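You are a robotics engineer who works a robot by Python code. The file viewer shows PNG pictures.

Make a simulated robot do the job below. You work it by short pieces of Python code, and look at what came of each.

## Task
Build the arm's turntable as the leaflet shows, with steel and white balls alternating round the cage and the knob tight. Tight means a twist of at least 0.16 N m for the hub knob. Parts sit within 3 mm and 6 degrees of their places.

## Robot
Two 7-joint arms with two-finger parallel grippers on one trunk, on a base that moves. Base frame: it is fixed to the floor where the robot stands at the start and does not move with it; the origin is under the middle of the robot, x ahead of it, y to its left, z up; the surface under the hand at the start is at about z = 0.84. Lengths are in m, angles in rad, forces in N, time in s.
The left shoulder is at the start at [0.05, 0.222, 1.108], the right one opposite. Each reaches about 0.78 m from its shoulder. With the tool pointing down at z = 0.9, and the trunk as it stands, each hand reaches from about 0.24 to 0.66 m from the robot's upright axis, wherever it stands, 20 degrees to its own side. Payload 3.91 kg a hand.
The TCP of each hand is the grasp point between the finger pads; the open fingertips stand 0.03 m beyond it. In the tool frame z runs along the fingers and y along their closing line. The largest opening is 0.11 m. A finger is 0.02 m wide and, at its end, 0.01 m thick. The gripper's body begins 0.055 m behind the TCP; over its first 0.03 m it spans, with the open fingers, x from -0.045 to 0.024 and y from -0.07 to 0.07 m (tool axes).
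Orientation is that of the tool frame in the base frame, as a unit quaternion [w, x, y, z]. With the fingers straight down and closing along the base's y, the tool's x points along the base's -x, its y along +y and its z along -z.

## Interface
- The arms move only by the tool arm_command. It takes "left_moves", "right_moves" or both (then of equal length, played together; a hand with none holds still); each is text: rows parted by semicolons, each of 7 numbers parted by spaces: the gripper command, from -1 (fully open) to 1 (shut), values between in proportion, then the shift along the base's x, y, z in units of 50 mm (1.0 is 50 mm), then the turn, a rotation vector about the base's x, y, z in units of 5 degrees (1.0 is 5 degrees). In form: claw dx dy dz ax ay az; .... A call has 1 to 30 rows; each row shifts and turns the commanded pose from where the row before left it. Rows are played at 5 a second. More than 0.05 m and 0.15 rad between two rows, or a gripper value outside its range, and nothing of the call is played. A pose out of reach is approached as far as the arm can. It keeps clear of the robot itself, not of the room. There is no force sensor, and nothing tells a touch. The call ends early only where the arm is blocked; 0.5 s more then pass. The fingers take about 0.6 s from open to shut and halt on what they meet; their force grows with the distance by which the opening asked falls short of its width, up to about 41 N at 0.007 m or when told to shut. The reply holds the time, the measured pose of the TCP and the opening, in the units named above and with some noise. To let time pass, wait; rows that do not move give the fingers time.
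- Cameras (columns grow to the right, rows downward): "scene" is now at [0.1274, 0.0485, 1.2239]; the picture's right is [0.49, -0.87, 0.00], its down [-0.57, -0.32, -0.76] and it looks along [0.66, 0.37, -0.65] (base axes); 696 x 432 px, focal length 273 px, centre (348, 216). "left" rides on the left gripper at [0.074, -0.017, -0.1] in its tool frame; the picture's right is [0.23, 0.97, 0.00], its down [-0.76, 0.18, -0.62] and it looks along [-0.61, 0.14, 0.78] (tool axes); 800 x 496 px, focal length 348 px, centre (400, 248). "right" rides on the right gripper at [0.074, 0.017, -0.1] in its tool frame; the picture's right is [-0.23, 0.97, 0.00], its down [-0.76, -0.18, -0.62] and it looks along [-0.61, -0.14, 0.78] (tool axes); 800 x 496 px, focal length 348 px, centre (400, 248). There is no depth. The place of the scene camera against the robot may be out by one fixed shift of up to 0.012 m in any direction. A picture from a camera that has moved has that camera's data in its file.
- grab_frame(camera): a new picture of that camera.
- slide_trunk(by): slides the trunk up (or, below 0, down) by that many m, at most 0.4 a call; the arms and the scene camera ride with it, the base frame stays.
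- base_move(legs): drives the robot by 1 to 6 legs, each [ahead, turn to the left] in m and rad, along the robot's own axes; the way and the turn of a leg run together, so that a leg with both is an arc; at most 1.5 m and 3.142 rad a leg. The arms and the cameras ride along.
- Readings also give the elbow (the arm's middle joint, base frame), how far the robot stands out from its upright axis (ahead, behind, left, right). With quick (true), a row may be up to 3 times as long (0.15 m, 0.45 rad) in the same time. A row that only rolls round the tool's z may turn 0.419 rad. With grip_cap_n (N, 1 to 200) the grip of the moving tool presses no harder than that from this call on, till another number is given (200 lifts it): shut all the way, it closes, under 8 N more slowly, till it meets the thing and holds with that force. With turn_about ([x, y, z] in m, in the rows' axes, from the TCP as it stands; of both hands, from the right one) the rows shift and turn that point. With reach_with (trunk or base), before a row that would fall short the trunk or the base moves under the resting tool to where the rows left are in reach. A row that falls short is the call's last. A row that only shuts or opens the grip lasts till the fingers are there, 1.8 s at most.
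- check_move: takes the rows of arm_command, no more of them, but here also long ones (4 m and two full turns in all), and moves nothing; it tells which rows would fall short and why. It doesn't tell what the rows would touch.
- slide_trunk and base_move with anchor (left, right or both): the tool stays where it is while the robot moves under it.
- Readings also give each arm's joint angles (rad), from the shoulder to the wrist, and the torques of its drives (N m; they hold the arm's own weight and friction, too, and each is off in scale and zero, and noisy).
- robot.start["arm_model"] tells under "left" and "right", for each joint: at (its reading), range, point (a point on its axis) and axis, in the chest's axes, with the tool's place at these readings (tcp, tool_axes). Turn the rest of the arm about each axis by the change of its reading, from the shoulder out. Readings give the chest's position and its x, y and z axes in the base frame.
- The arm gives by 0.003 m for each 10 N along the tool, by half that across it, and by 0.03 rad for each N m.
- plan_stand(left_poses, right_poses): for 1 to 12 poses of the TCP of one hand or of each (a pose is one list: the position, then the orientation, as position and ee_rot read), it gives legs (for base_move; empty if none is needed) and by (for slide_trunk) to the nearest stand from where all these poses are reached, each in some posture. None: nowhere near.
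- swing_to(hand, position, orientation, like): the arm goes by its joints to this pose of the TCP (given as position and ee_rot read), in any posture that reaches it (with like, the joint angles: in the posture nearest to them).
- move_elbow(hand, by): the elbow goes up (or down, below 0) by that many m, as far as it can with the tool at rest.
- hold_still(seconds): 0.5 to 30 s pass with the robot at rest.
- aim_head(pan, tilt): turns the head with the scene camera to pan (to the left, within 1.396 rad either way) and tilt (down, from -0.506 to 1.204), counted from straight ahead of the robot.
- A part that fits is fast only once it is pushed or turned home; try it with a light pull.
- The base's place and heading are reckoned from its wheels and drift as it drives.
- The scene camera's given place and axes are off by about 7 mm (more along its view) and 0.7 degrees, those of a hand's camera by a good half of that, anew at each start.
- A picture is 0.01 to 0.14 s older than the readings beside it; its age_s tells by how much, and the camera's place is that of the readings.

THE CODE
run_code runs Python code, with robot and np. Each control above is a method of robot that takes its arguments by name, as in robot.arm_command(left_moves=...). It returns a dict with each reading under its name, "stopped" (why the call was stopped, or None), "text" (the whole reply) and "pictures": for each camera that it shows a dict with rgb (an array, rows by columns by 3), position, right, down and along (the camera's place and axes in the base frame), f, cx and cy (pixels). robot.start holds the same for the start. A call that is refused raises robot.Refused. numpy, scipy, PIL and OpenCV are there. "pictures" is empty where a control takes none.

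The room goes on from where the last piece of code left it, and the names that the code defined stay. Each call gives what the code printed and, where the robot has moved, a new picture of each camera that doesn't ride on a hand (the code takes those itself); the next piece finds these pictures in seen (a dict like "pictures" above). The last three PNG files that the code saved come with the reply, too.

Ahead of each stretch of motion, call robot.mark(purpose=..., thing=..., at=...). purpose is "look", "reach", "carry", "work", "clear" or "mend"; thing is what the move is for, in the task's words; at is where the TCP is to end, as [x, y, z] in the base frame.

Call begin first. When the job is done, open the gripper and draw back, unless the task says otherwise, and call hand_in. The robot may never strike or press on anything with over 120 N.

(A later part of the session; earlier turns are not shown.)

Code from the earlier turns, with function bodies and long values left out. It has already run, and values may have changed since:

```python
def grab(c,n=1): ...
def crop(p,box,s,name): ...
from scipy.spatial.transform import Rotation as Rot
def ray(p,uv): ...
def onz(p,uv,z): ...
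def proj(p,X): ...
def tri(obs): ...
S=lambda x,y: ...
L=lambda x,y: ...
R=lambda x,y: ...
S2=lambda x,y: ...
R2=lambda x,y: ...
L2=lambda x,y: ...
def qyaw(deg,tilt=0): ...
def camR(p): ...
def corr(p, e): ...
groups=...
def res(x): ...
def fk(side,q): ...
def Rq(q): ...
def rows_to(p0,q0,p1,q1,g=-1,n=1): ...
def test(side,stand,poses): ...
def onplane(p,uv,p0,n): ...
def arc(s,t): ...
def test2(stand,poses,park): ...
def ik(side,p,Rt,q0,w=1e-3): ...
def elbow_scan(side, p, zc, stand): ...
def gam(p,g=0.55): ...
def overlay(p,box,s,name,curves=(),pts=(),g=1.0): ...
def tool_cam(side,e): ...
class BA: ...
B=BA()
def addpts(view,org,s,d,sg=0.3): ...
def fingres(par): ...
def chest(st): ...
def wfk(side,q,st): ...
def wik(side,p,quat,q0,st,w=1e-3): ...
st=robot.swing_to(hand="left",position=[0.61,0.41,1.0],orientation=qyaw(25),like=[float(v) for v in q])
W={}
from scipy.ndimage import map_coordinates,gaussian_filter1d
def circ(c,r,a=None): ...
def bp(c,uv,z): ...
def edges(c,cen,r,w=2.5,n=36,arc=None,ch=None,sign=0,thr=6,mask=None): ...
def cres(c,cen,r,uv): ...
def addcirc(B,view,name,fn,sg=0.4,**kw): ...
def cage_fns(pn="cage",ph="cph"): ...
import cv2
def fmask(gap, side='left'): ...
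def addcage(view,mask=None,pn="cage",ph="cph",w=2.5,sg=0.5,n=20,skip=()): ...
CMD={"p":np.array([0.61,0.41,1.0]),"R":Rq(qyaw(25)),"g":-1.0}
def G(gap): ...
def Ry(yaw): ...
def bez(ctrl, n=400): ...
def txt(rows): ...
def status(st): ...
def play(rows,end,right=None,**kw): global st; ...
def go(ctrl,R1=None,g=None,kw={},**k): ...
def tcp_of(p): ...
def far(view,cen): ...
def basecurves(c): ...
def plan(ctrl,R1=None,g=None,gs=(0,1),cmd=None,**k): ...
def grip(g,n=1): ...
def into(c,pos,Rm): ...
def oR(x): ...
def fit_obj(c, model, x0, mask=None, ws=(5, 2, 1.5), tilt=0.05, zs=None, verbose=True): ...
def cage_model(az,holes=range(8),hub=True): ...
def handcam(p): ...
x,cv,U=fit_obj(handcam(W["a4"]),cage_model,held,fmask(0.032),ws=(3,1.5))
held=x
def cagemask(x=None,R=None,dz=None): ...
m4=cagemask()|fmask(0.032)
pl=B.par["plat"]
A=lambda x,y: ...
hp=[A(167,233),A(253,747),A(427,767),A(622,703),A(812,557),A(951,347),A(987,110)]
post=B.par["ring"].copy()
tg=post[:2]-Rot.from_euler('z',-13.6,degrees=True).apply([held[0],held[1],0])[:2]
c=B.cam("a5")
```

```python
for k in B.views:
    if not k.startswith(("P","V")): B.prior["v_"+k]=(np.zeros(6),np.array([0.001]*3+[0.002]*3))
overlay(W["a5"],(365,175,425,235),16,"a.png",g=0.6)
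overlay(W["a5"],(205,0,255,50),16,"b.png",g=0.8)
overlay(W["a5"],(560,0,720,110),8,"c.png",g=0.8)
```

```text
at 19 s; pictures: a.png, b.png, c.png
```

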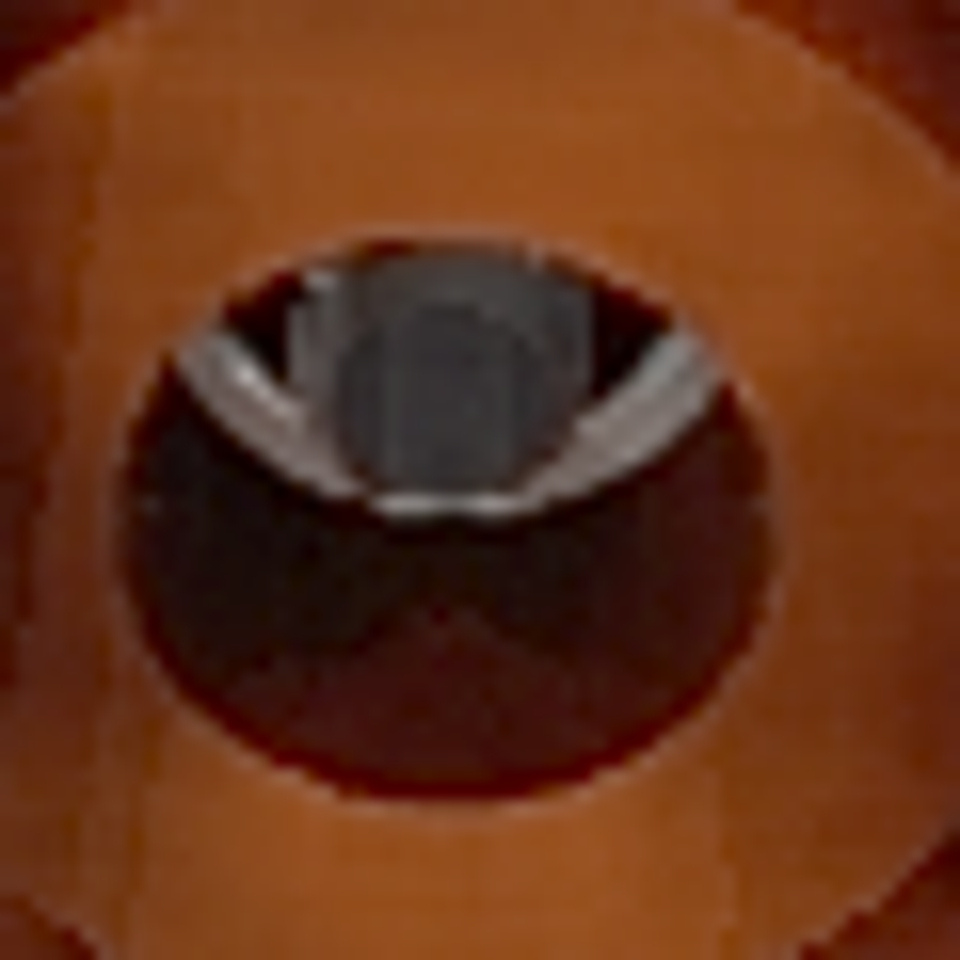

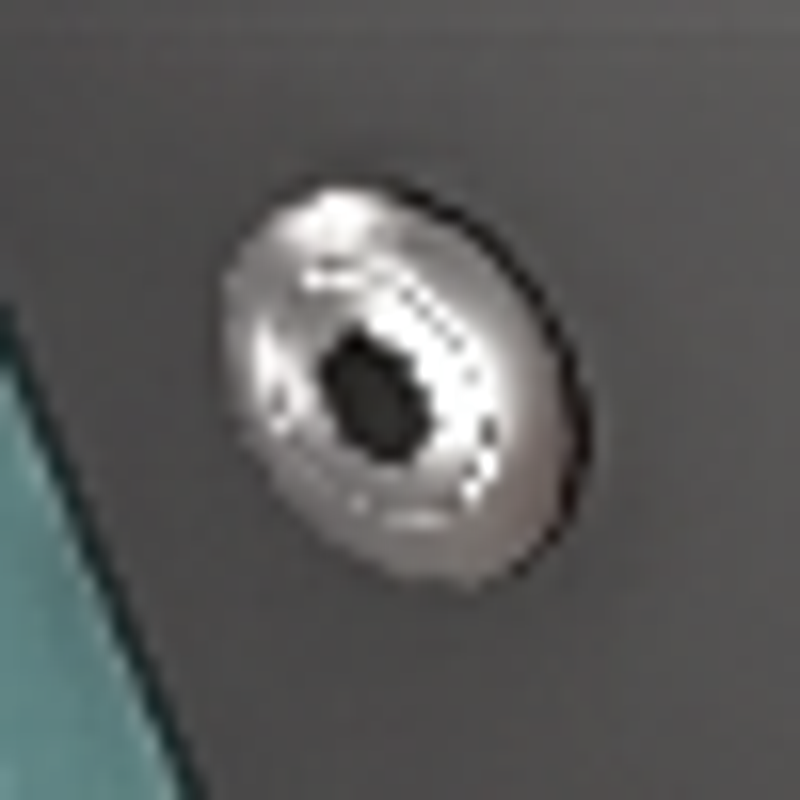

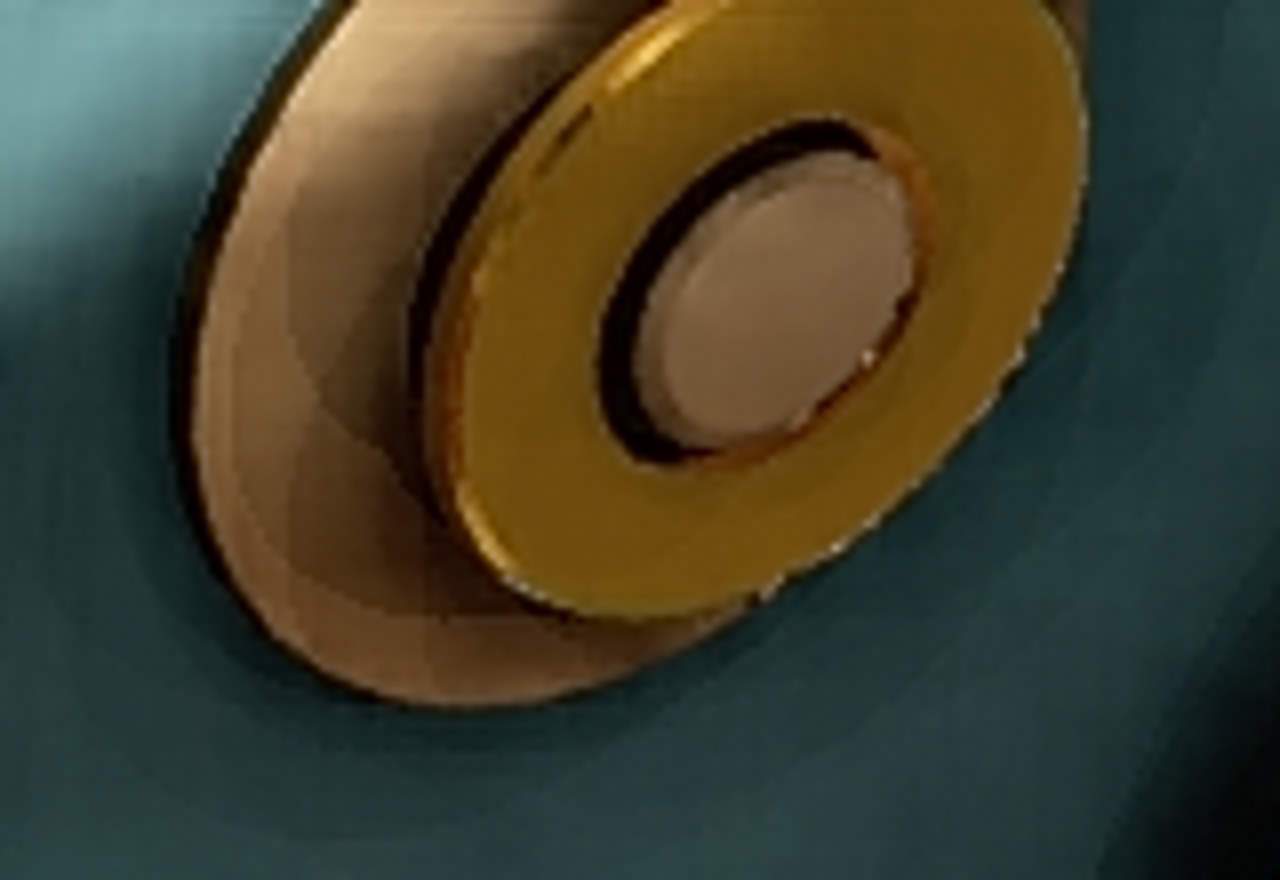

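```python
addpts("a5",(365,175),16,dict(tip=(447,398)),0.4);addpts("a5",(205,0),16,dict(s_nr=(402,385)),0.6);addpts("a5",(560,0),8,dict(peg=(788,304)),0.5)
addpts("a5",(130,0),2.5,dict(tray_nl=(108,282),tray_fl=(287,576)),0.6)
B.solve()
def holemask():
    hc=into(handcam(W["a5"]),held[:3],oR(held));m=(cagemask(R=0.066)).astype(np.uint8)
    for cen,r,_ in cage_model(0)[3:]:
        a=np.zeros_like(m);b=np.zeros_like(m)
        cv2.fillConvexPoly(a,proj(hc,circ(np.array(cen),r-0.0012)).astype(np.int32),1);cv2.fillConvexPoly(b,proj(hc,circ(np.array(cen)-[0,0,0.004],r-0.0012)).astype(np.int32),1)
        m[(a&b)>0]=0
    return (m>0)|fmask(0.032)
m5=holemask()
U=np.vstack([addcirc(B,"a5","ringo",lambda p:(p["ring"],p["rr"][0]),0.5,w=2,n=120,ch=[.33,.33,.33],sign=-1,thr=8,mask=m5),
addcirc(B,"a5","ringi",lambda p:(p["ring"],p["rr"][1]),0.5,w=2,n=120,ch=[.33,.33,.33],sign=1,thr=6,mask=m5)])
B.solve(show=["ring","tip","v_a","m_left","peg"]);B.bad()
def hand_of(view):
    # hand pose (TCP, upright axes) that the fit gives for this view
    c=B.cam(view);hc=handcam(c);Rh=camR(c)@camR(hc).T;return c["position"]-Rh@hc["position"],Rh
hp,Rh=hand_of("a5");print("TCP",hp,"cmd",CMD["p"],Rot.from_matrix(Rh).as_rotvec())
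print("tip in hand",Rh.T@(B.par["tip"]-hp),"held",held)
c=B.cam("a5");overlay(W["a5"],(130,0,670,340),2.5,"a.png",curves=basecurves(c)[:2],pts=U,g=0.8)
```

```text
chi2 301.0 n 1209 p 173
chi2 309.9 n 1239 p 173
  m_left [ 0.0029 -0.0006  0.0054  0.0047 -0.0033  0.0078] +- [0.275  0.5262 0.8772 1.3348 1.5052 1.3876]
  tip [0.4853 0.1864 0.9055] +- [0.7525 0.4612 1.1708]
  peg [0.4343 0.3017 0.8583] +- [0.7331 0.6431 1.3624]
  v_a1 [ 0.0001 -0.0011 -0.0003 -0.0012  0.0009 -0.    ] +- [0.5579 0.5794 0.6101 1.5749 1.5988 1.3734]
  v_a2 [-0.0001 -0.     -0.      0.0001 -0.0007 -0.0005] +- [0.6657 0.6278 0.5835 1.5886 1.5332 1.4122]
  ring [0.4853 0.1866 0.8554] +- [0.7604 0.4664 1.2319]
  v_a4 [ 0.      0.0003  0.0008 -0.0008 -0.0002  0.0001] +- [0.461  0.5091 0.518  1.349  1.4214 1.2443]
  v_a5 [-0.0008  0.0007 -0.0011  0.0005 -0.0005  0.0007] +- [0.4731 0.4665 0.5507 1.5761 1.7661 1.4309]
TCP [0.4838 0.187  0.9372] cmd [0.4846 0.187  0.938 ] [-0.0026 -0.0023 -0.2368]
tip in hand [ 0.0015 -0.0001 -0.0318] held [ 0.0007 -0.0001 -0.0236  0.0014  0.0025 -0.4259]
at 19 s; pictures: a.png
```

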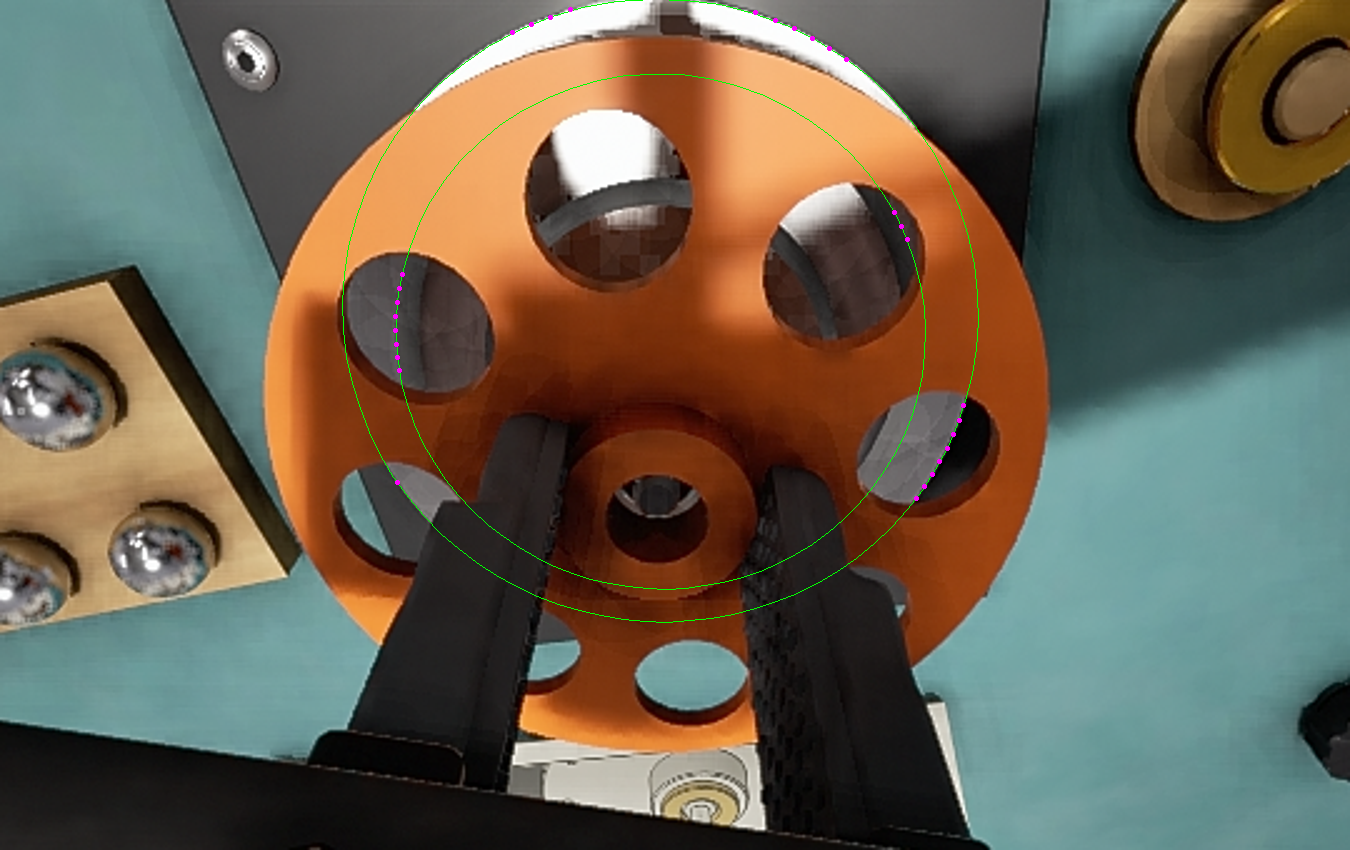

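```python
d=Rh@np.array([0.0008,0,0]);p=CMD["p"]+[d[0],d[1],0]
go([[p[0],p[1],0.936],[p[0],p[1],0.925]],v=0.006)
W["a6"]=grab("left",2)
x,cv,U=fit_obj(handcam(W["a6"]),cage_model,held,fmask(0.032),ws=(3,1.5))
overlay(W["a6"],(130,0,670,340),2.5,"a.png",g=0.8)
```

```text
t 19.7 stopped None p [0.4845 0.1875 0.925 ] err mm [-0.9  0.7  0. ] rot err [-0.004 -0.002  0.001] gap 0.0306 
   q [1.206, 1.388, -1.166, 2.306, -1.588, 1.644, -2.201] tau [5.41, 1.75, 4.85, 0.14, -0.08, 0.03, 0.1] chest z 1.1114
  fit n 148 rms px 0.4 x [ 0.0005 -0.0001 -0.0234  0.0009  0.0026 -0.4256]
at 20 s; pictures: scene, a.png
```

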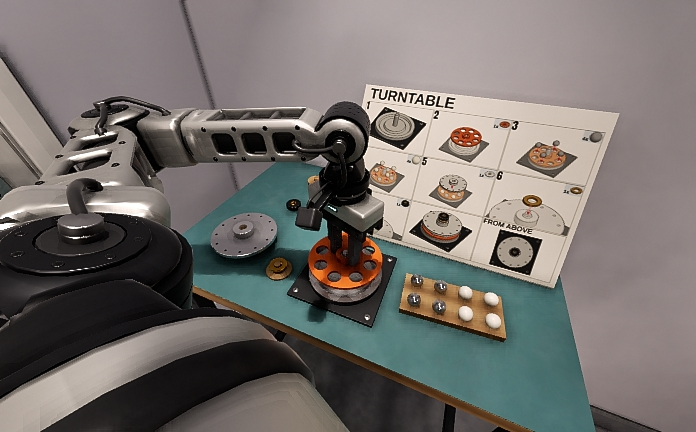

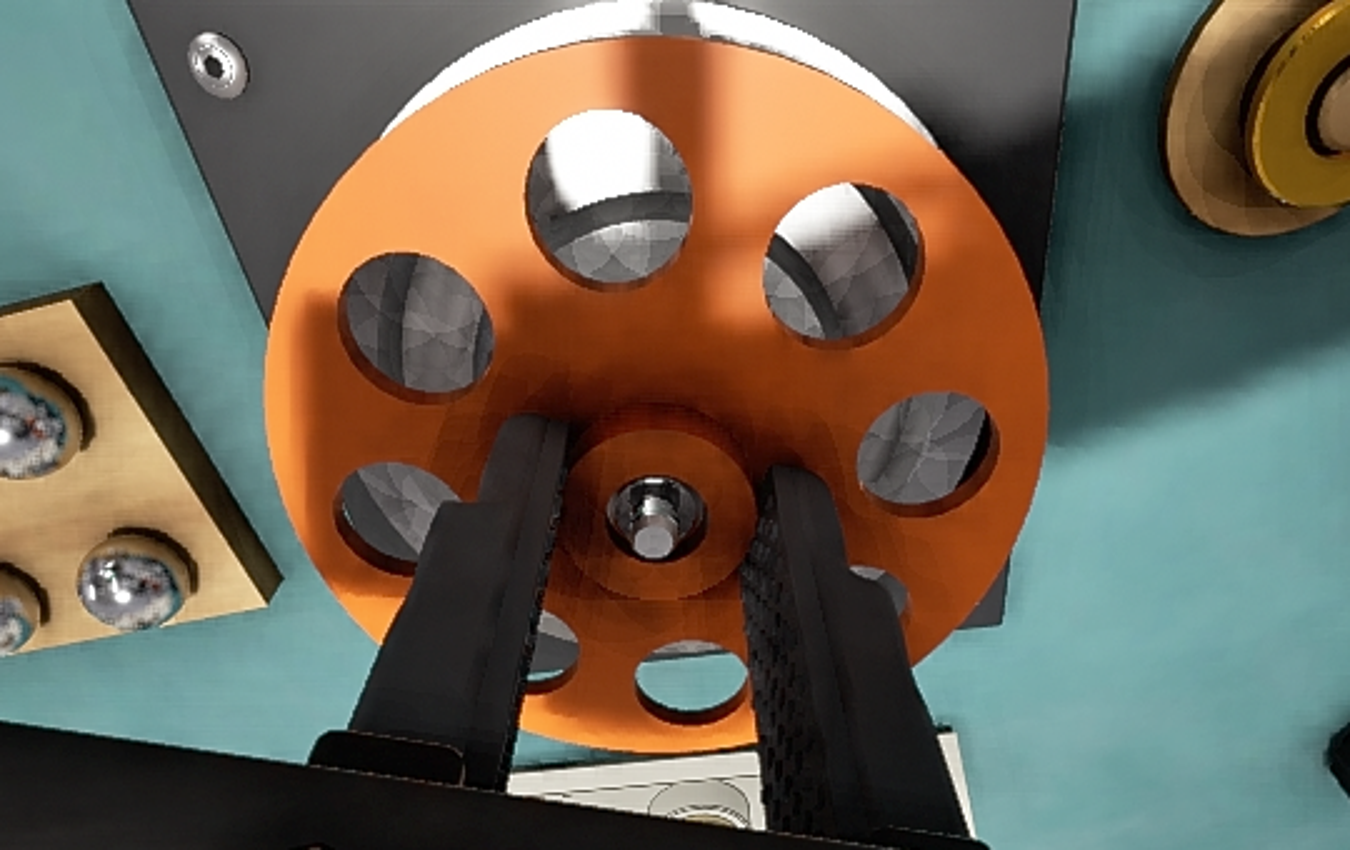

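```python
p=CMD["p"].copy()
go([[p[0],p[1],0.8925]],v=0.01)
W["a7"]=grab("left",2)
x,cv,U=fit_obj(handcam(W["a7"]),cage_model,held,fmask(0.032),ws=(3,1.5))
B.view("a7","left",W["a7"],ps=0.001);c=B.cam("a7");print(tcp_of(W["a7"])[0])
overlay(W["a7"],(0,0,800,340),1.7,"a.png",pts=[proj(c,B.par[k]) for k in groups[0]+["tip"]],g=0.8)
```

```text
t 21.0 stopped None p [0.4849 0.1874 0.8968] err mm [-0.5  0.6  4.3] rot err [-0.    -0.002  0.003] gap 0.0306 
   q [1.14, 1.381, -1.21, 2.299, -1.674, 1.574, -2.201] tau [4.27, 1.73, 3.67, 0.46, -0.25, -0.47, 0.08] chest z 1.1115
  fit n 137 rms px 0.37 x [ 0.0005 -0.0001 -0.0236 -0.      0.0008 -0.4262]
[0.4846 0.1855 0.8952]
at 21 s; pictures: scene, a.png
```

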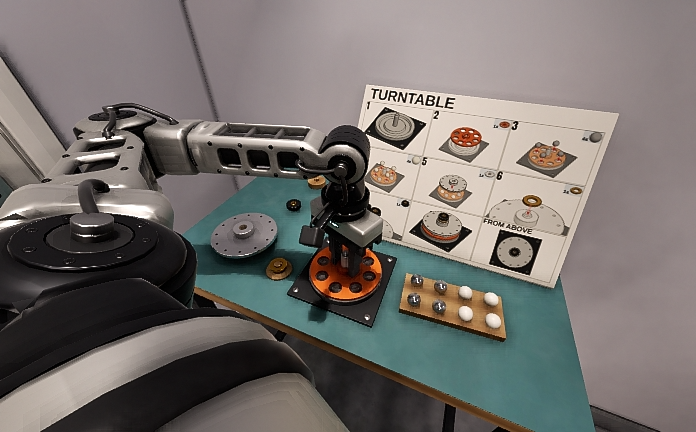

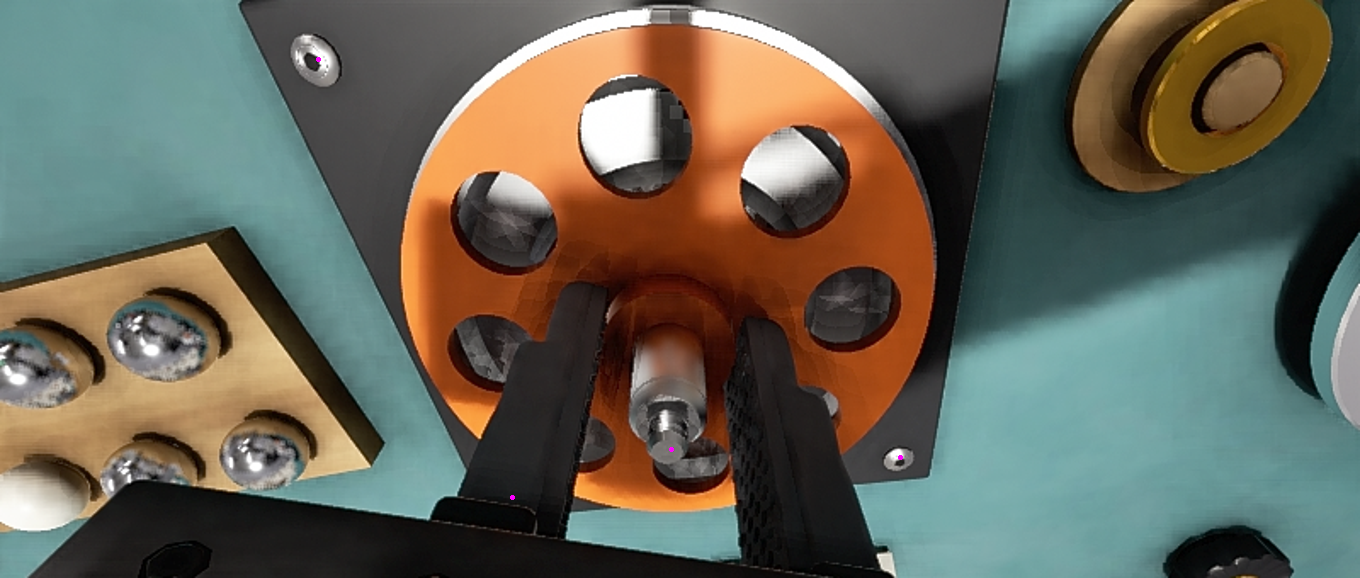

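```python
held=x
overlay(W["a7"],(0,120,240,320),5,"a.png",g=0.9,pts=[proj(c,B.par[k]) for k in groups[1]+groups[2]])
overlay(W["a7"],(350,180,560,300),6,"b.png",g=0.9)
overlay(W["a7"],(620,0,800,130),7,"c.png",g=0.8)
```

```text
at 21 s; pictures: a.png, b.png, c.png
```

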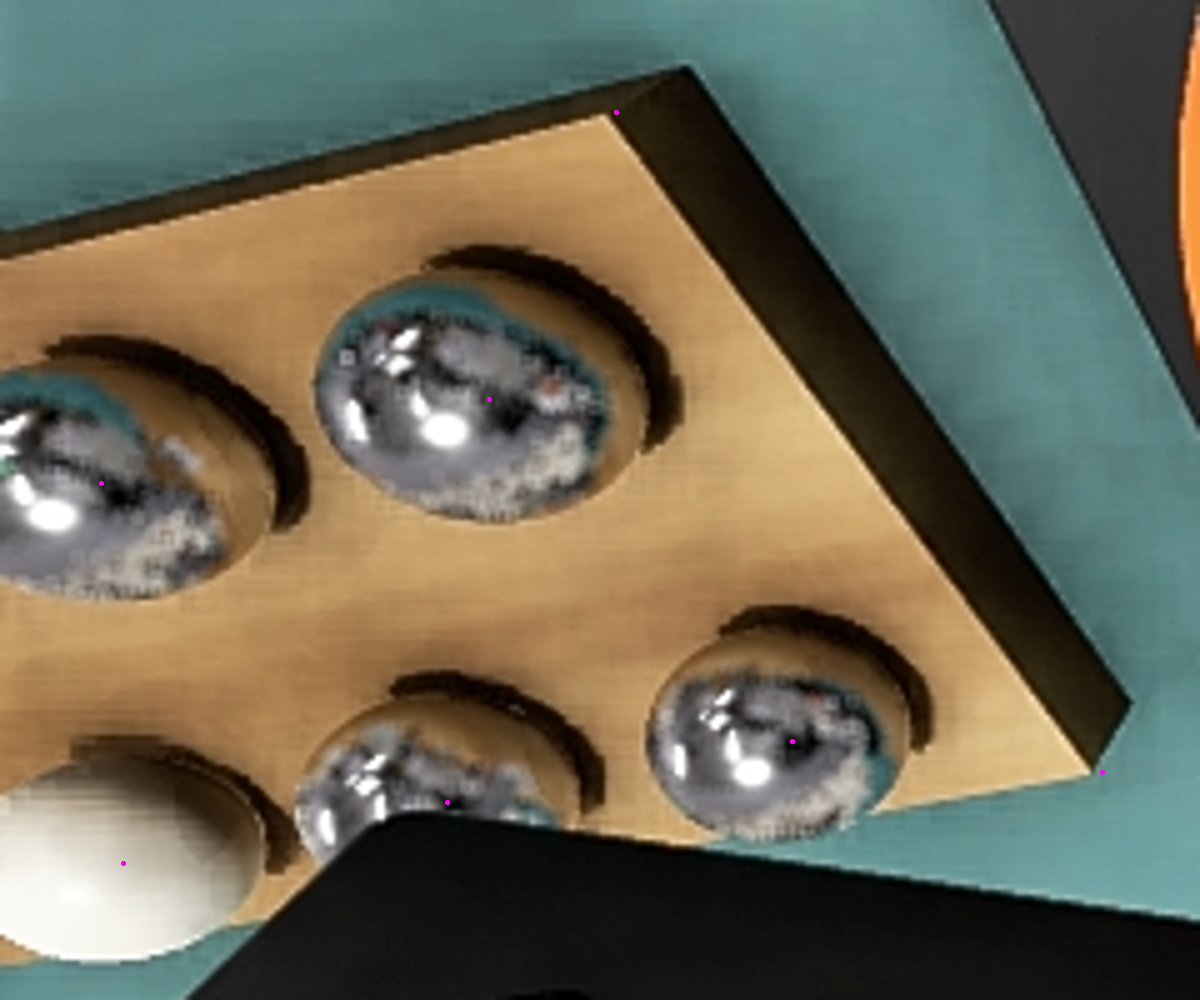

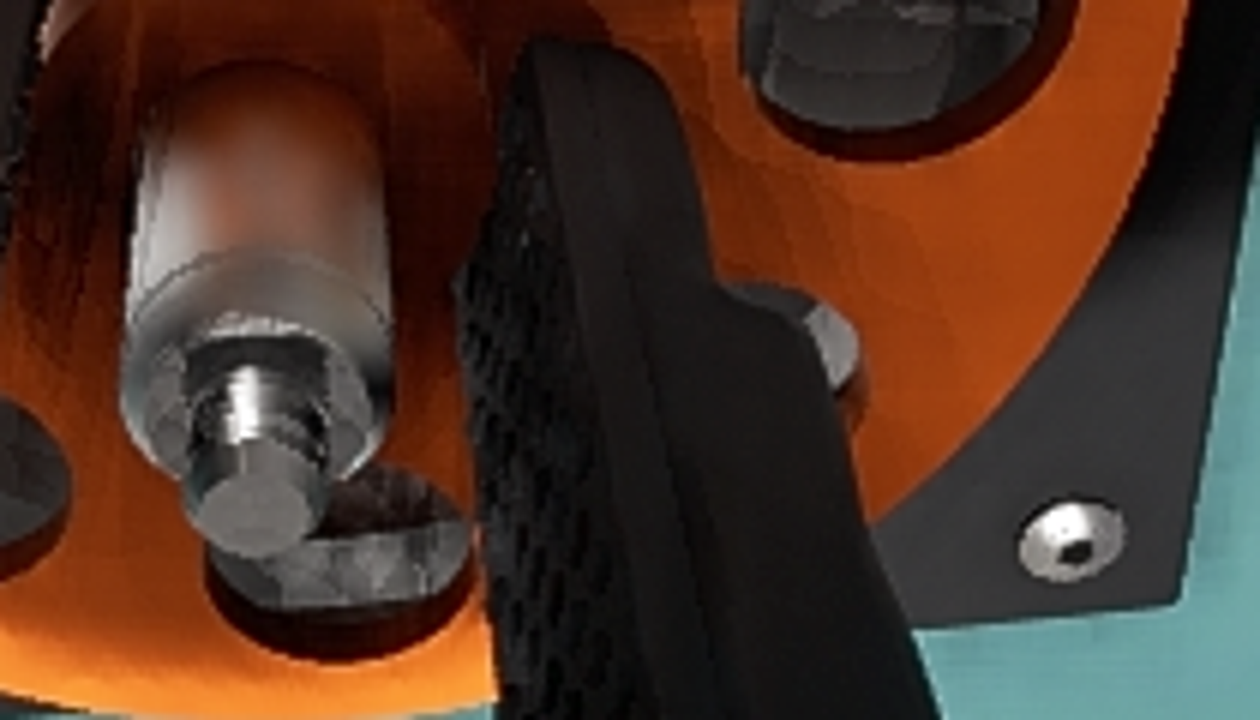

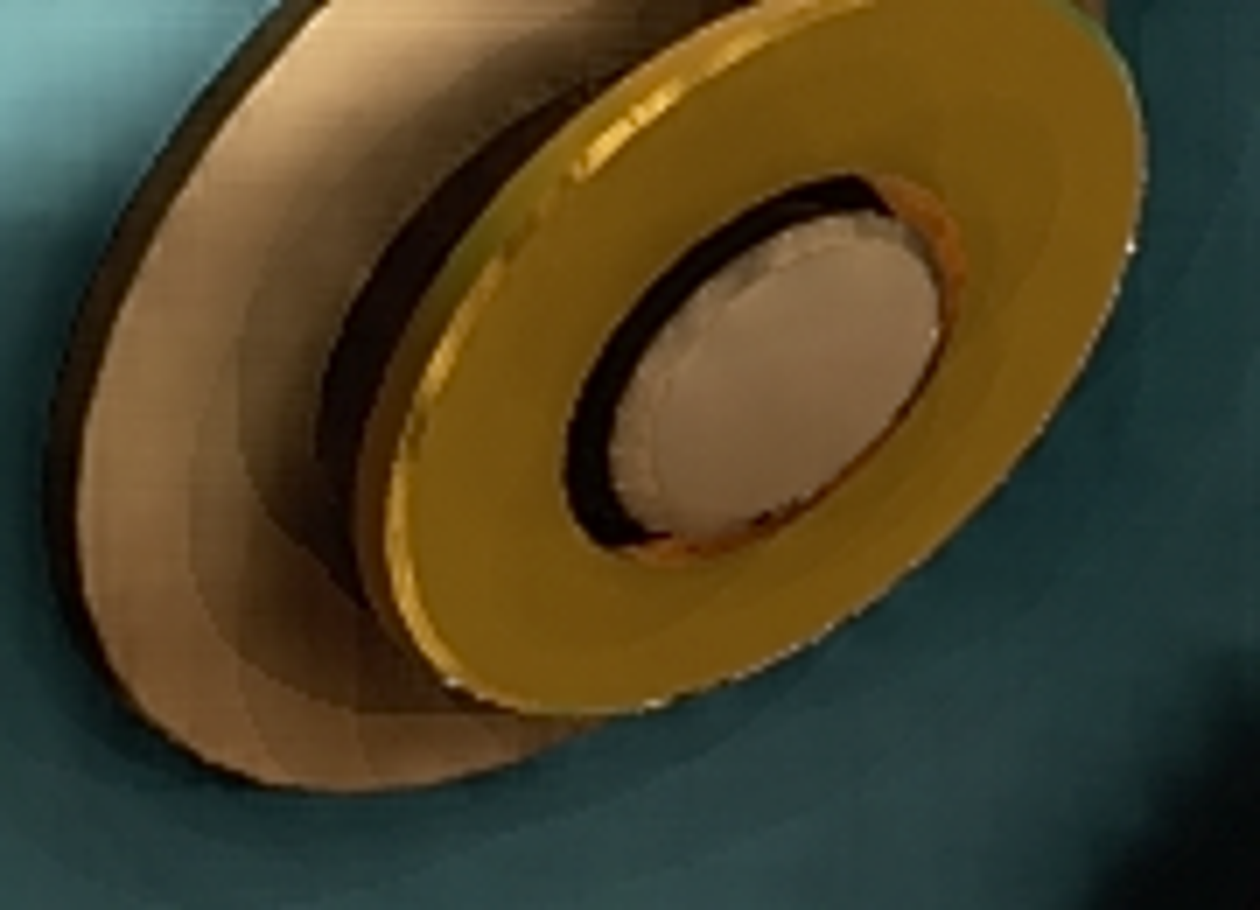

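```python
def sres(c,X,r,uv):
    d=np.array(c["along"])+np.outer((uv[:,0]-c["cx"])/c["f"],c["right"])+np.outer((uv[:,1]-c["cy"])/c["f"],c["down"]);d/=np.linalg.norm(d,axis=1)[:,None]
    v=X-c["position"];D=np.linalg.norm(v)
    return (np.arcsin(np.clip(np.linalg.norm(np.cross(d,v/D),axis=1),0,1))-np.arcsin(r/D))*c["f"]
def sil(c,X,r,a=None):
    a=np.linspace(0,2*np.pi,49) if a is None else a
    v=X-c["position"];D=np.linalg.norm(v);v=v/D;e1=np.cross(c["down"],v);e1/=np.linalg.norm(e1);e2=np.cross(v,e1)
    return proj(c,X-v*r*r/D+r*np.sqrt(1-r*r/D/D)*(np.outer(np.cos(a),e1)+np.outer(np.sin(a),e2)))
def addsph(view,name,uv,sg=0.5):
    uv=np.array(uv,float);B.obs=[o for o in B.obs if not(o[0]==view and o[1]==name+"_s")]
    B.obs.append((view,name+"_s",lambda c,p:sres(c,p[name],p["br"][0],uv)/sg))
B.add("br",[0.011])
A=lambda l:[(x/5,120+y/5) for x,y in l]
addsph("a7","sn1",A([(315,385),(340,315),(430,268),(530,279),(620,340),(648,415),(600,492),(495,522),(400,497),(345,455)]))
addsph("a7","sf1",A([(645,742),(672,675),(740,633),(830,642),(895,685),(910,745),(860,818),(785,840),(700,822)]))
addsph("a7","sn2",A([(60,360),(160,368),(250,425),(275,500),(220,575),(120,601),(20,586)]))
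addsph("a7","wf1",A([(20,783),(100,757),(200,772),(266,850),(225,925),(110,962),(10,944)]))
addpts("a7",(0,120),5,dict(tray_nl=(606,115),tray_fl=(1092,773)),0.5)
addpts("a7",(350,180),6,dict(tip=(253,513),s_fl=(1072,542)),0.5);addpts("a7",(620,0),7,dict(peg=(795,385)),0.6);addpts("a7",(0,0),1.7,dict(s_nr=(316,60)),0.7)
B.solve()
az=far("a7",B.par["ring"])
addcirc(B,"a7","ringo",lambda p:(p["ring"],p["rr"][0]),0.5,w=2,n=40,arc=(az+115,az+245),ch=[.33,.33,.33],sign=-1,thr=15)
B.add("wash",B.par["peg"]);B.add("wr",[0.0165,0.0085])
c=B.cam("a7");A=lambda l:np.array([(620+x/7,y/7) for x,y in l])
wi=A([(566,455),(600,350),(700,240),(850,176),(920,187),(966,265),(900,420),(790,520),(660,565),(590,535)])
wo=A([(1146,150),(1120,290),(1040,435),(900,575),(740,680),(560,714),(1110,45)])
B.obs.append(("a7","wi",lambda c,p:cres(c,p["wash"],p["wr"][1],wi)/0.5));B.obs.append(("a7","wo",lambda c,p:cres(c,p["wash"]-[0,0,0.0004],p["wr"][0],wo)/0.5))
A=lambda l:np.array([(560+x/8,y/8) for x,y in l])
wi5=A([(597,365),(630,265),(720,165),(830,116),(900,138),(935,220),(880,345),(780,435),(670,465),(615,435)])
wo5=A([(1088,140),(1055,285),(985,410),(870,525),(740,598),(630,622),(1060,30)])
B.obs.append(("a5","wi",lambda c,p:cres(c,p["wash"],p["wr"][1],wi5)/0.5));B.obs.append(("a5","wo",lambda c,p:cres(c,p["wash"]-[0,0,0.0004],p["wr"][0],wo5)/0.5))
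B.extra["wp"]=lambda p:(p["wash"]-p["peg"])/np.array([0.0007,0.0007,0.002])
B.solve(show=["ring","tip","br","wash","wr","peg","m_left","sn","sf","wn","wf","tray"]);B.bad()
hp,Rh=hand_of("a7");print("TCP",hp,"cmd",CMD["p"]);print("cage hub top",hp+Rh@held[:3],"phase",np.degrees(Rot.from_matrix(Rh@oR(held)).as_rotvec()))
```

```text
chi2 339.8 n 1290 p 180
chi2 389.0 n 1367 p 185
  m_left [ 0.003  -0.0006  0.0054  0.0049 -0.0038  0.0074] +- [0.2667 0.522  0.8754 1.2553 1.4519 1.3597]
  tip [0.4852 0.1863 0.9056] +- [0.7267 0.423  1.0921]
  peg [0.4343 0.3016 0.8583] +- [0.6956 0.5923 1.2432]
  sn1 [0.4862 0.0576 0.859 ] +- [0.8271 0.5894 1.177 ]
  sn2 [0.4943 0.0182 0.859 ] +- [0.8717 0.6539 1.1841]
  wn1 [ 0.5025 -0.0211  0.8591] +- [0.9191 0.7181 1.1892]
  wn2 [ 0.5106 -0.0602  0.8591] +- [0.965  0.7968 1.1908]
  sf1 [0.5256 0.0657 0.8591] +- [0.8597 0.5715 1.18  ]
  sf2 [0.5338 0.0265 0.859 ] +- [0.9144 0.6375 1.1897]
  wf1 [ 0.5418 -0.0129  0.8592] +- [0.9452 0.704  1.1878]
  wf2 [ 0.5498 -0.052   0.8591] +- [1.0035 0.7816 1.1919]
  tray_nl [0.4647 0.0734 0.85  ] +- [0.8043 0.5789 1.1972]
  tray_nr [ 0.4972 -0.0828  0.8499] +- [0.9826 0.8515 1.2107]
  tray_fl [0.5392 0.0887 0.85  ] +- [0.8664 0.5379 1.2002]
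  tray_fr [ 0.5718 -0.0676  0.8499] +- [1.057  0.8212 1.2126]
  ring [0.4853 0.1864 0.8554] +- [0.7309 0.4267 1.1437]
  br [0.0109] +- [0.0627]
  wash [0.4345 0.3016 0.8563] +- [0.6946 0.731  1.374 ]
  wr [0.0159 0.0083] +- [0.1077 0.0605]
TCP [0.4844 0.1863 0.8951] cmd [0.4854 0.1868 0.8925]
cage hub top [0.4849 0.1861 0.8715] phase [ -0.1085  -0.0427 -37.9528]
at 21 s; pictures: none, as the robot has not moved
```

```python
tc=tool_cam("left",B.par["m_left"])
for uv in[(589.3,253.3),(490+560/7,190+380/7),(490+420/7,190+140/7)]:
    o,d=ray(tc,uv);print("finger outline",o+d*(0.0097-o[0])/d[0]-[0,0.0559,0])
CAGE=np.r_[(hp+Rh@held[:3]),0,0,np.radians(7.05)]
p=CMD["p"].copy();b=B.par["sn1"].copy()
robot.mark(purpose="clear",thing="cage",at=[p[0],p[1],0.95])
play([[G(0.044),0,0,0.04,0,0,0]],{"p":p+[0,0,0.002],"g":G(0.044)})
robot.mark(purpose="reach",thing="steel ball",at=[b[0],b[1],0.885])
go([[p[0],p[1],0.93],[p[0],p[1],0.965],[b[0],b[1],0.96],[b[0],b[1],0.912]],R1=Ry(11.6),g=G(0.030),v=0.025,gs=(0.4,0.8),rs=(0.3,0.9))
W["b1"]=grab("left",2);B.view("b1","left",W["b1"],ps=0.001);c=B.cam("b1")
overlay(W["b1"],(150,0,800,340),2,"a.png",curves=[sil(c,B.par[k],0.011) for k in groups[1]],g=0.8)
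```

```text
finger outline [0.0097 0.0145 0.0017]
finger outline [0.0097 0.0084 0.0053]
finger outline [0.0097 0.0093 0.0292]
t 21.8 stopped None p [0.4867 0.1869 0.895 ] err mm [1.3 0.1 0.5] rot err [-0.    -0.002  0.003] gap 0.044 
   q [1.138, 1.377, -1.21, 2.295, -1.674, 1.576, -2.203] tau [6.11, 3.09, 4.88, 0.88, 0.05, -0.03, 0.05] chest z 1.1114
t 24.6 stopped None p [0.4856 0.0566 0.9124] err mm [-0.6 -1.   0.4] rot err [ 0.006  0.003 -0.002] gap 0.0301 
   q [1.23, 0.862, -1.237, 2.185, -1.71, 1.758, -1.396] tau [8.99, 1.17, 5.37, 1.16, -0.01, -0.08, 0.02] chest z 1.1157
at 25 s; pictures: scene, a.png
```

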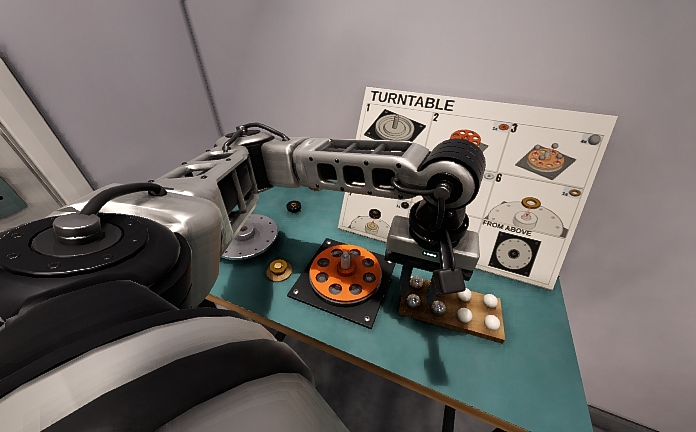

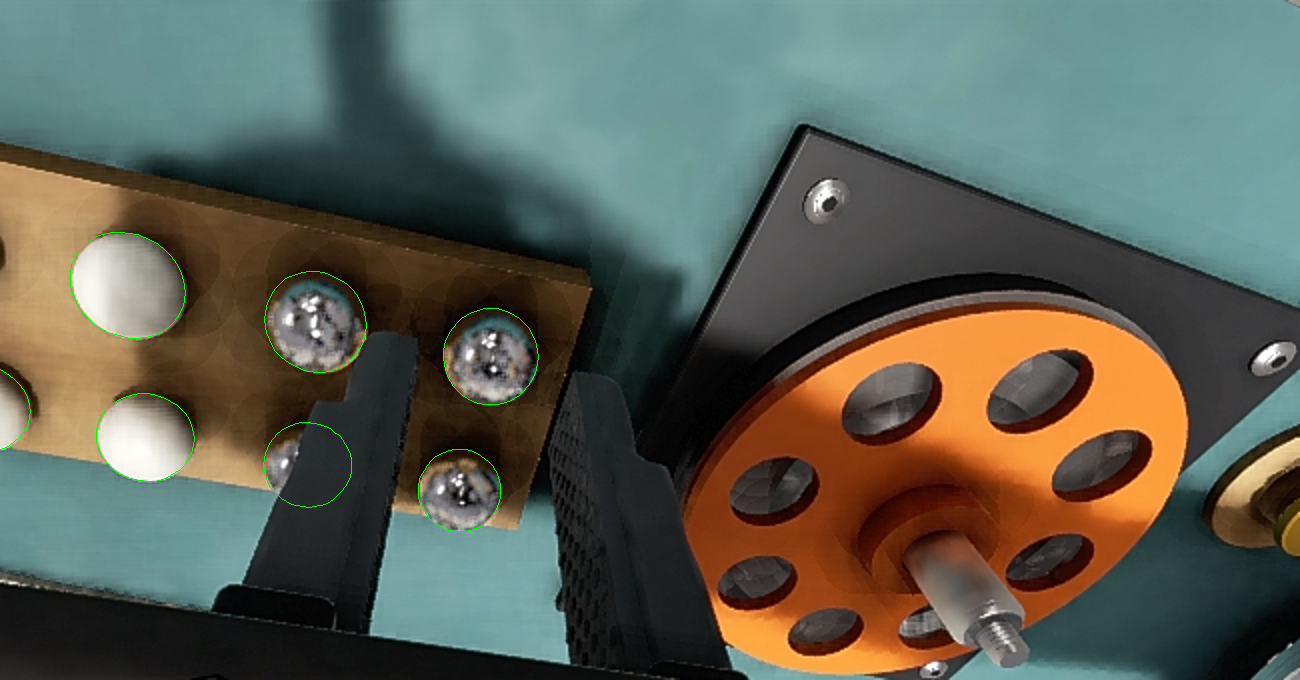

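```python
def sedges(c,X,r,w=3,n=32,mask=None,ch=(0,0.3,0.7),sign=-1,thr=12):
    img=c["rgb"].astype(float)@np.array(ch);a=np.linspace(0,2*np.pi,n,endpoint=False)
    u=sil(c,X,r,a);nn=sil(c,X,r*1.02,a)-u;nn/=np.linalg.norm(nn,axis=1)[:,None];s=np.arange(-w-1,w+1.01,0.1);out=[];H,Wd=img.shape
    for ui,ni in zip(u,nn):
        if not(5<ui[0]<Wd-5 and 5<ui[1]<H-5) or (mask is not None and mask[int(ui[1]),int(ui[0])]): continue
        ti=np.array([-ni[1],ni[0]])
        pr=np.mean([map_coordinates(img,(ui+np.outer(s,ni)+k*ti-0.5).T[::-1],order=1) for k in(-.7,0,.7)],0)
        g=gaussian_filter1d(pr,5,order=1,mode='nearest')*10;g=g*sign if sign else np.abs(g);i=10+np.argmax(g[10:-10])
        if g[i]>thr and 10<i<len(s)-11: out.append(ui+s[i]*ni)
    return np.array(out).reshape(-1,2)
m=fmask(0.032)
for k in("wn1","wn2","wf1","wf2"):
    u=sedges(c,B.par[k],0.011,mask=m)
    if len(u)>5: addsph("b1",k,u)
for v,cn in(("Vleft",None),("Pright",None),("Vright",None)):
    for k in("wn1","wn2","wf1","wf2"): pass
B.add("cage2",CAGE[:3]);B.add("cph2",[CAGE[5]])
addpts("b1",(150,0),2,dict(s_nr=(826,200),s_nl=(1274,358),tip=(1010,652),tray_nl=(590,288),tray_fl=(515,529)),0.6)
def postmask(c):
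    m=np.zeros(c["rgb"].shape[:2],np.uint8);g=B.par["ring"]
    pts=np.vstack([proj(c,circ([g[0],g[1],z],r)) for z,r in[(0.8715,0.009),(0.897,0.009),(0.907,0.005)]])
    cv2.fillConvexPoly(m,cv2.convexHull(pts.astype(np.int32)),1);return m>0
U=addcage("b1",m|postmask(c),pn="cage2",ph="cph2",w=3,skip=("bore",))
B.solve(show=["ring","cage2","cph2","m_left","sn1","wn","br","v_b1"]);B.bad()
hp,Rh=hand_of("b1");print("TCP",hp,"cmd",CMD["p"],"ball in hand",Rh.T@(B.par["sn1"]-hp))
```

```text
chi2 598.0 n 1680 p 195
  m_left [ 0.003  -0.0005  0.0053  0.0051 -0.0038  0.0076] +- [0.2506 0.5135 0.8671 1.0803 1.34   1.288 ]
  sn1 [0.4862 0.0575 0.8589] +- [0.7651 0.5092 1.0876]
  wn1 [ 0.5026 -0.021   0.859 ] +- [0.8318 0.6008 1.0969]
  wn2 [ 0.5106 -0.0602  0.8591] +- [0.8723 0.6754 1.0958]
  ring [0.4852 0.1864 0.8553] +- [0.685  0.3874 1.0589]
  br [0.0109] +- [0.0367]
  v_b1 [ 0.     -0.0002  0.0003  0.0001  0.0011 -0.0013] +- [0.4705 0.5391 0.4688 1.1881 1.2337 1.1206]
  cage2 [0.4851 0.1853 0.8717] +- [0.7298 0.6485 1.135 ]
  cph2 [0.1226] +- [1.9811]
TCP [0.4848 0.056  0.9113] cmd [0.4862 0.0576 0.912 ] ball in hand [ 0.0018  0.001  -0.0524]
at 25 s; pictures: none, as the robot has not moved
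```

```python
d=B.par["sn1"]+[0,0,0.026]-hp;p=CMD["p"]+d
rows,end=plan([[p[0],p[1],p[2]+0.015],p],v=0.012);end["g"]=G(0.0175)
play(rows+grip(rows[-1][0])+grip(G(0.0175)),end)
W["b2"]=grab("left",2);hc=handcam(W["b2"])
overlay(W["b2"],(320,140,460,260),8,"a.png",curves=[sil(hc,np.array([0,0,-0.026]),0.011)],g=0.7)
```

```text
t 26.3 stopped None p [0.4862 0.0592 0.8857] err mm [-1.5  0.1  0.1] rot err [ 0.004  0.002 -0.   ] gap 0.0205 
   q [1.18, 0.873, -1.255, 2.176, -1.77, 1.723, -1.419] tau [9.12, 0.76, 4.97, 1.28, 0.05, -0.04, 0.07] chest z 1.1098
at 26 s; pictures: scene, a.png
```

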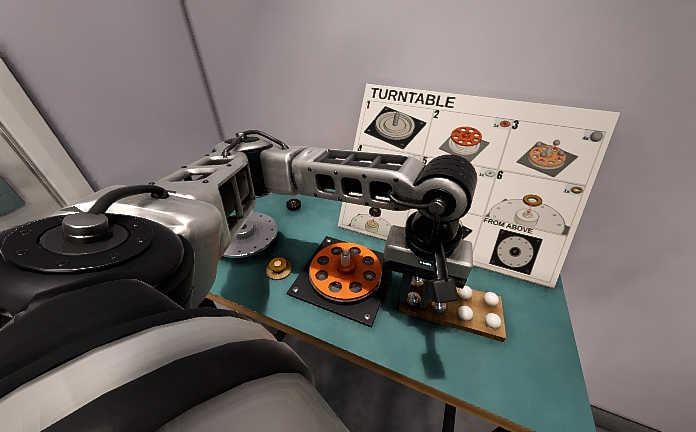

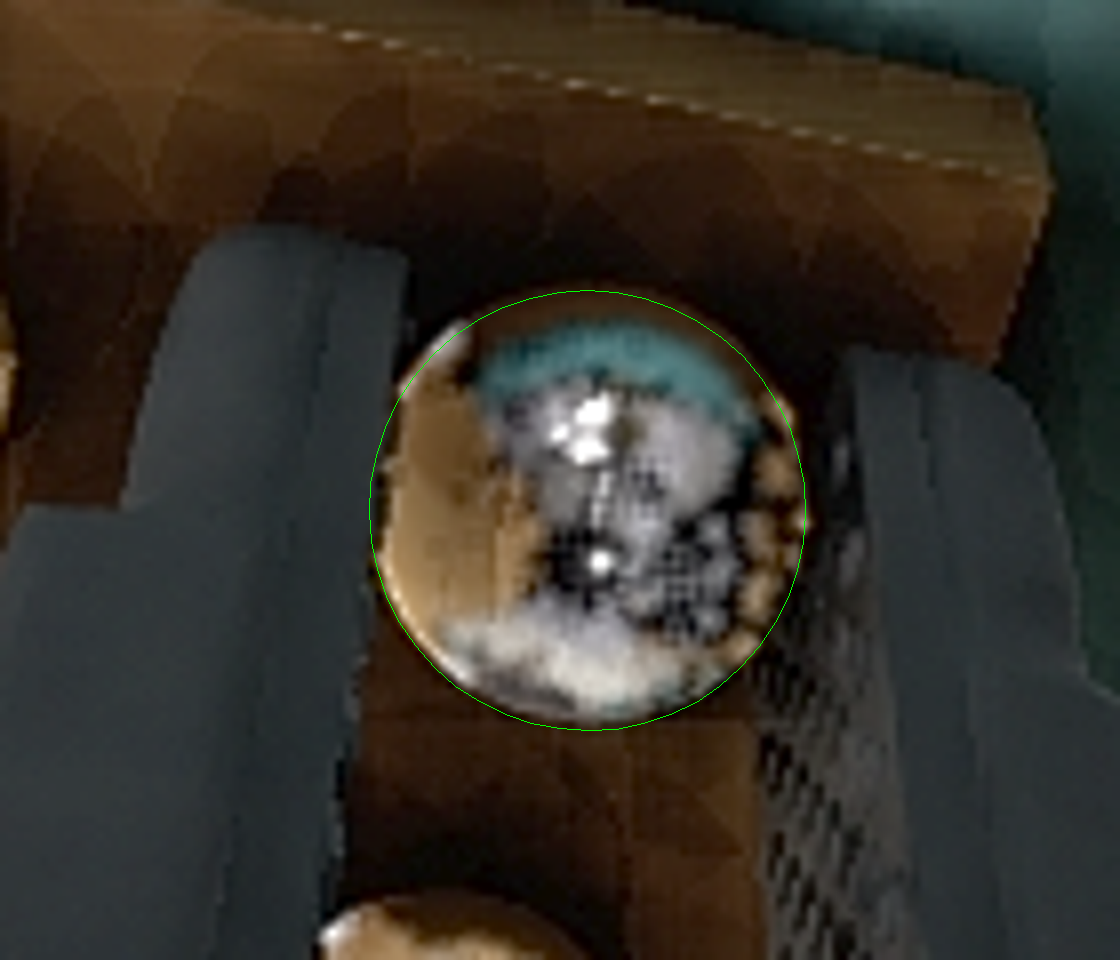

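```python
post=B.par["ring"].copy();ZC=B.par["cage2"][2];PH=B.par["cph2"][0]
def hole(k): return np.array([post[0]+0.0449*np.cos(PH+k*np.pi/4),post[1]+0.0449*np.sin(PH+k*np.pi/4),ZC-0.0093])
FILLED={}
def yaw_cmd(): return (CMD["R"]*Ry(0).inv()).as_rotvec()[2]
def ballmask(c,Xs,r=0.0125):
    m=np.zeros((496,800),np.uint8)
    for X in Xs: cv2.fillConvexPoly(m,sil(c,np.array(X),r).astype(np.int32),1)
    return m>0
def locate(p,gap,holding=True,name="a.png",box=(150,0,700,340),s=2.2):
    # the cage in the hand's frame; gives the hand's place, the cage's phase
    global PH
    hc=handcam(p);yw=yaw_cmd();Rz=Rot.from_euler('z',yw).as_matrix();est=(np.array(st["left_position"])+tcp_of(p)[0]+CMD["p"])/3
    cw=into(hc,-Rz.T@est,Rz.T)
    m=fmask(gap)|postmask(cw)|ballmask(cw,[hole(k)+[0,0,-0.002] for k in FILLED])
    if holding: m|=ballmask(hc,[[0,0,-0.026]])
    x0=np.r_[Rz.T@(np.r_[post[:2],ZC]-est),0,0,PH-yw]
    def model(az):
        M=cage_model(az,[k for k in range(8) if k not in FILLED]);del M[2];return M
    x,cv,U=fit_obj(hc,model,x0,m,ws=(7,3,1.5),tilt=0.004,zs=0.001)
    PH=x[5]+yw;hp=np.r_[post[:2],ZC]-Rz@x[:3]
    print("  hand",hp,"minus cmd mm",np.round((hp-CMD["p"])*1000,1),"phase",round(np.degrees(PH),1))
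    if name: overlay(p,box,s,name,curves=cv+([sil(hc,np.array([0,0,-0.026]),0.011)] if holding else []),pts=U,g=0.8)
    return hp
h=hole(2);p=CMD["p"].copy()
robot.mark(purpose="carry",thing="steel ball",at=[h[0],h[1],0.894])
go([[p[0],p[1],0.92],[p[0],p[1]+0.02,0.963],[h[0],h[1],0.966],[h[0],h[1],0.94],[h[0],h[1],0.908]],v=0.025)
W["b3"]=grab("left",2);hp=locate(W["b3"],0.022)
```

```text
t 29.7 stopped None p [0.4798 0.2298 0.9098] err mm [ 0.1 -1.2  1.8] rot err [0.002 0.    0.004] gap 0.0208 
   q [1.173, 1.552, -1.201, 2.307, -1.595, 1.559, -1.908] tau [4.49, 3.06, 4.94, 0.74, -0.03, -0.13, 0.02] chest z 1.1085
  fit n 142 rms px 0.32 x [-0.0039 -0.0436 -0.0373  0.0005 -0.0004 -0.0822]
  hand [0.4803 0.2298 0.909 ] minus cmd mm [ 0.5 -1.1  1. ] phase 6.9
at 30 s; pictures: scene, a.png
```

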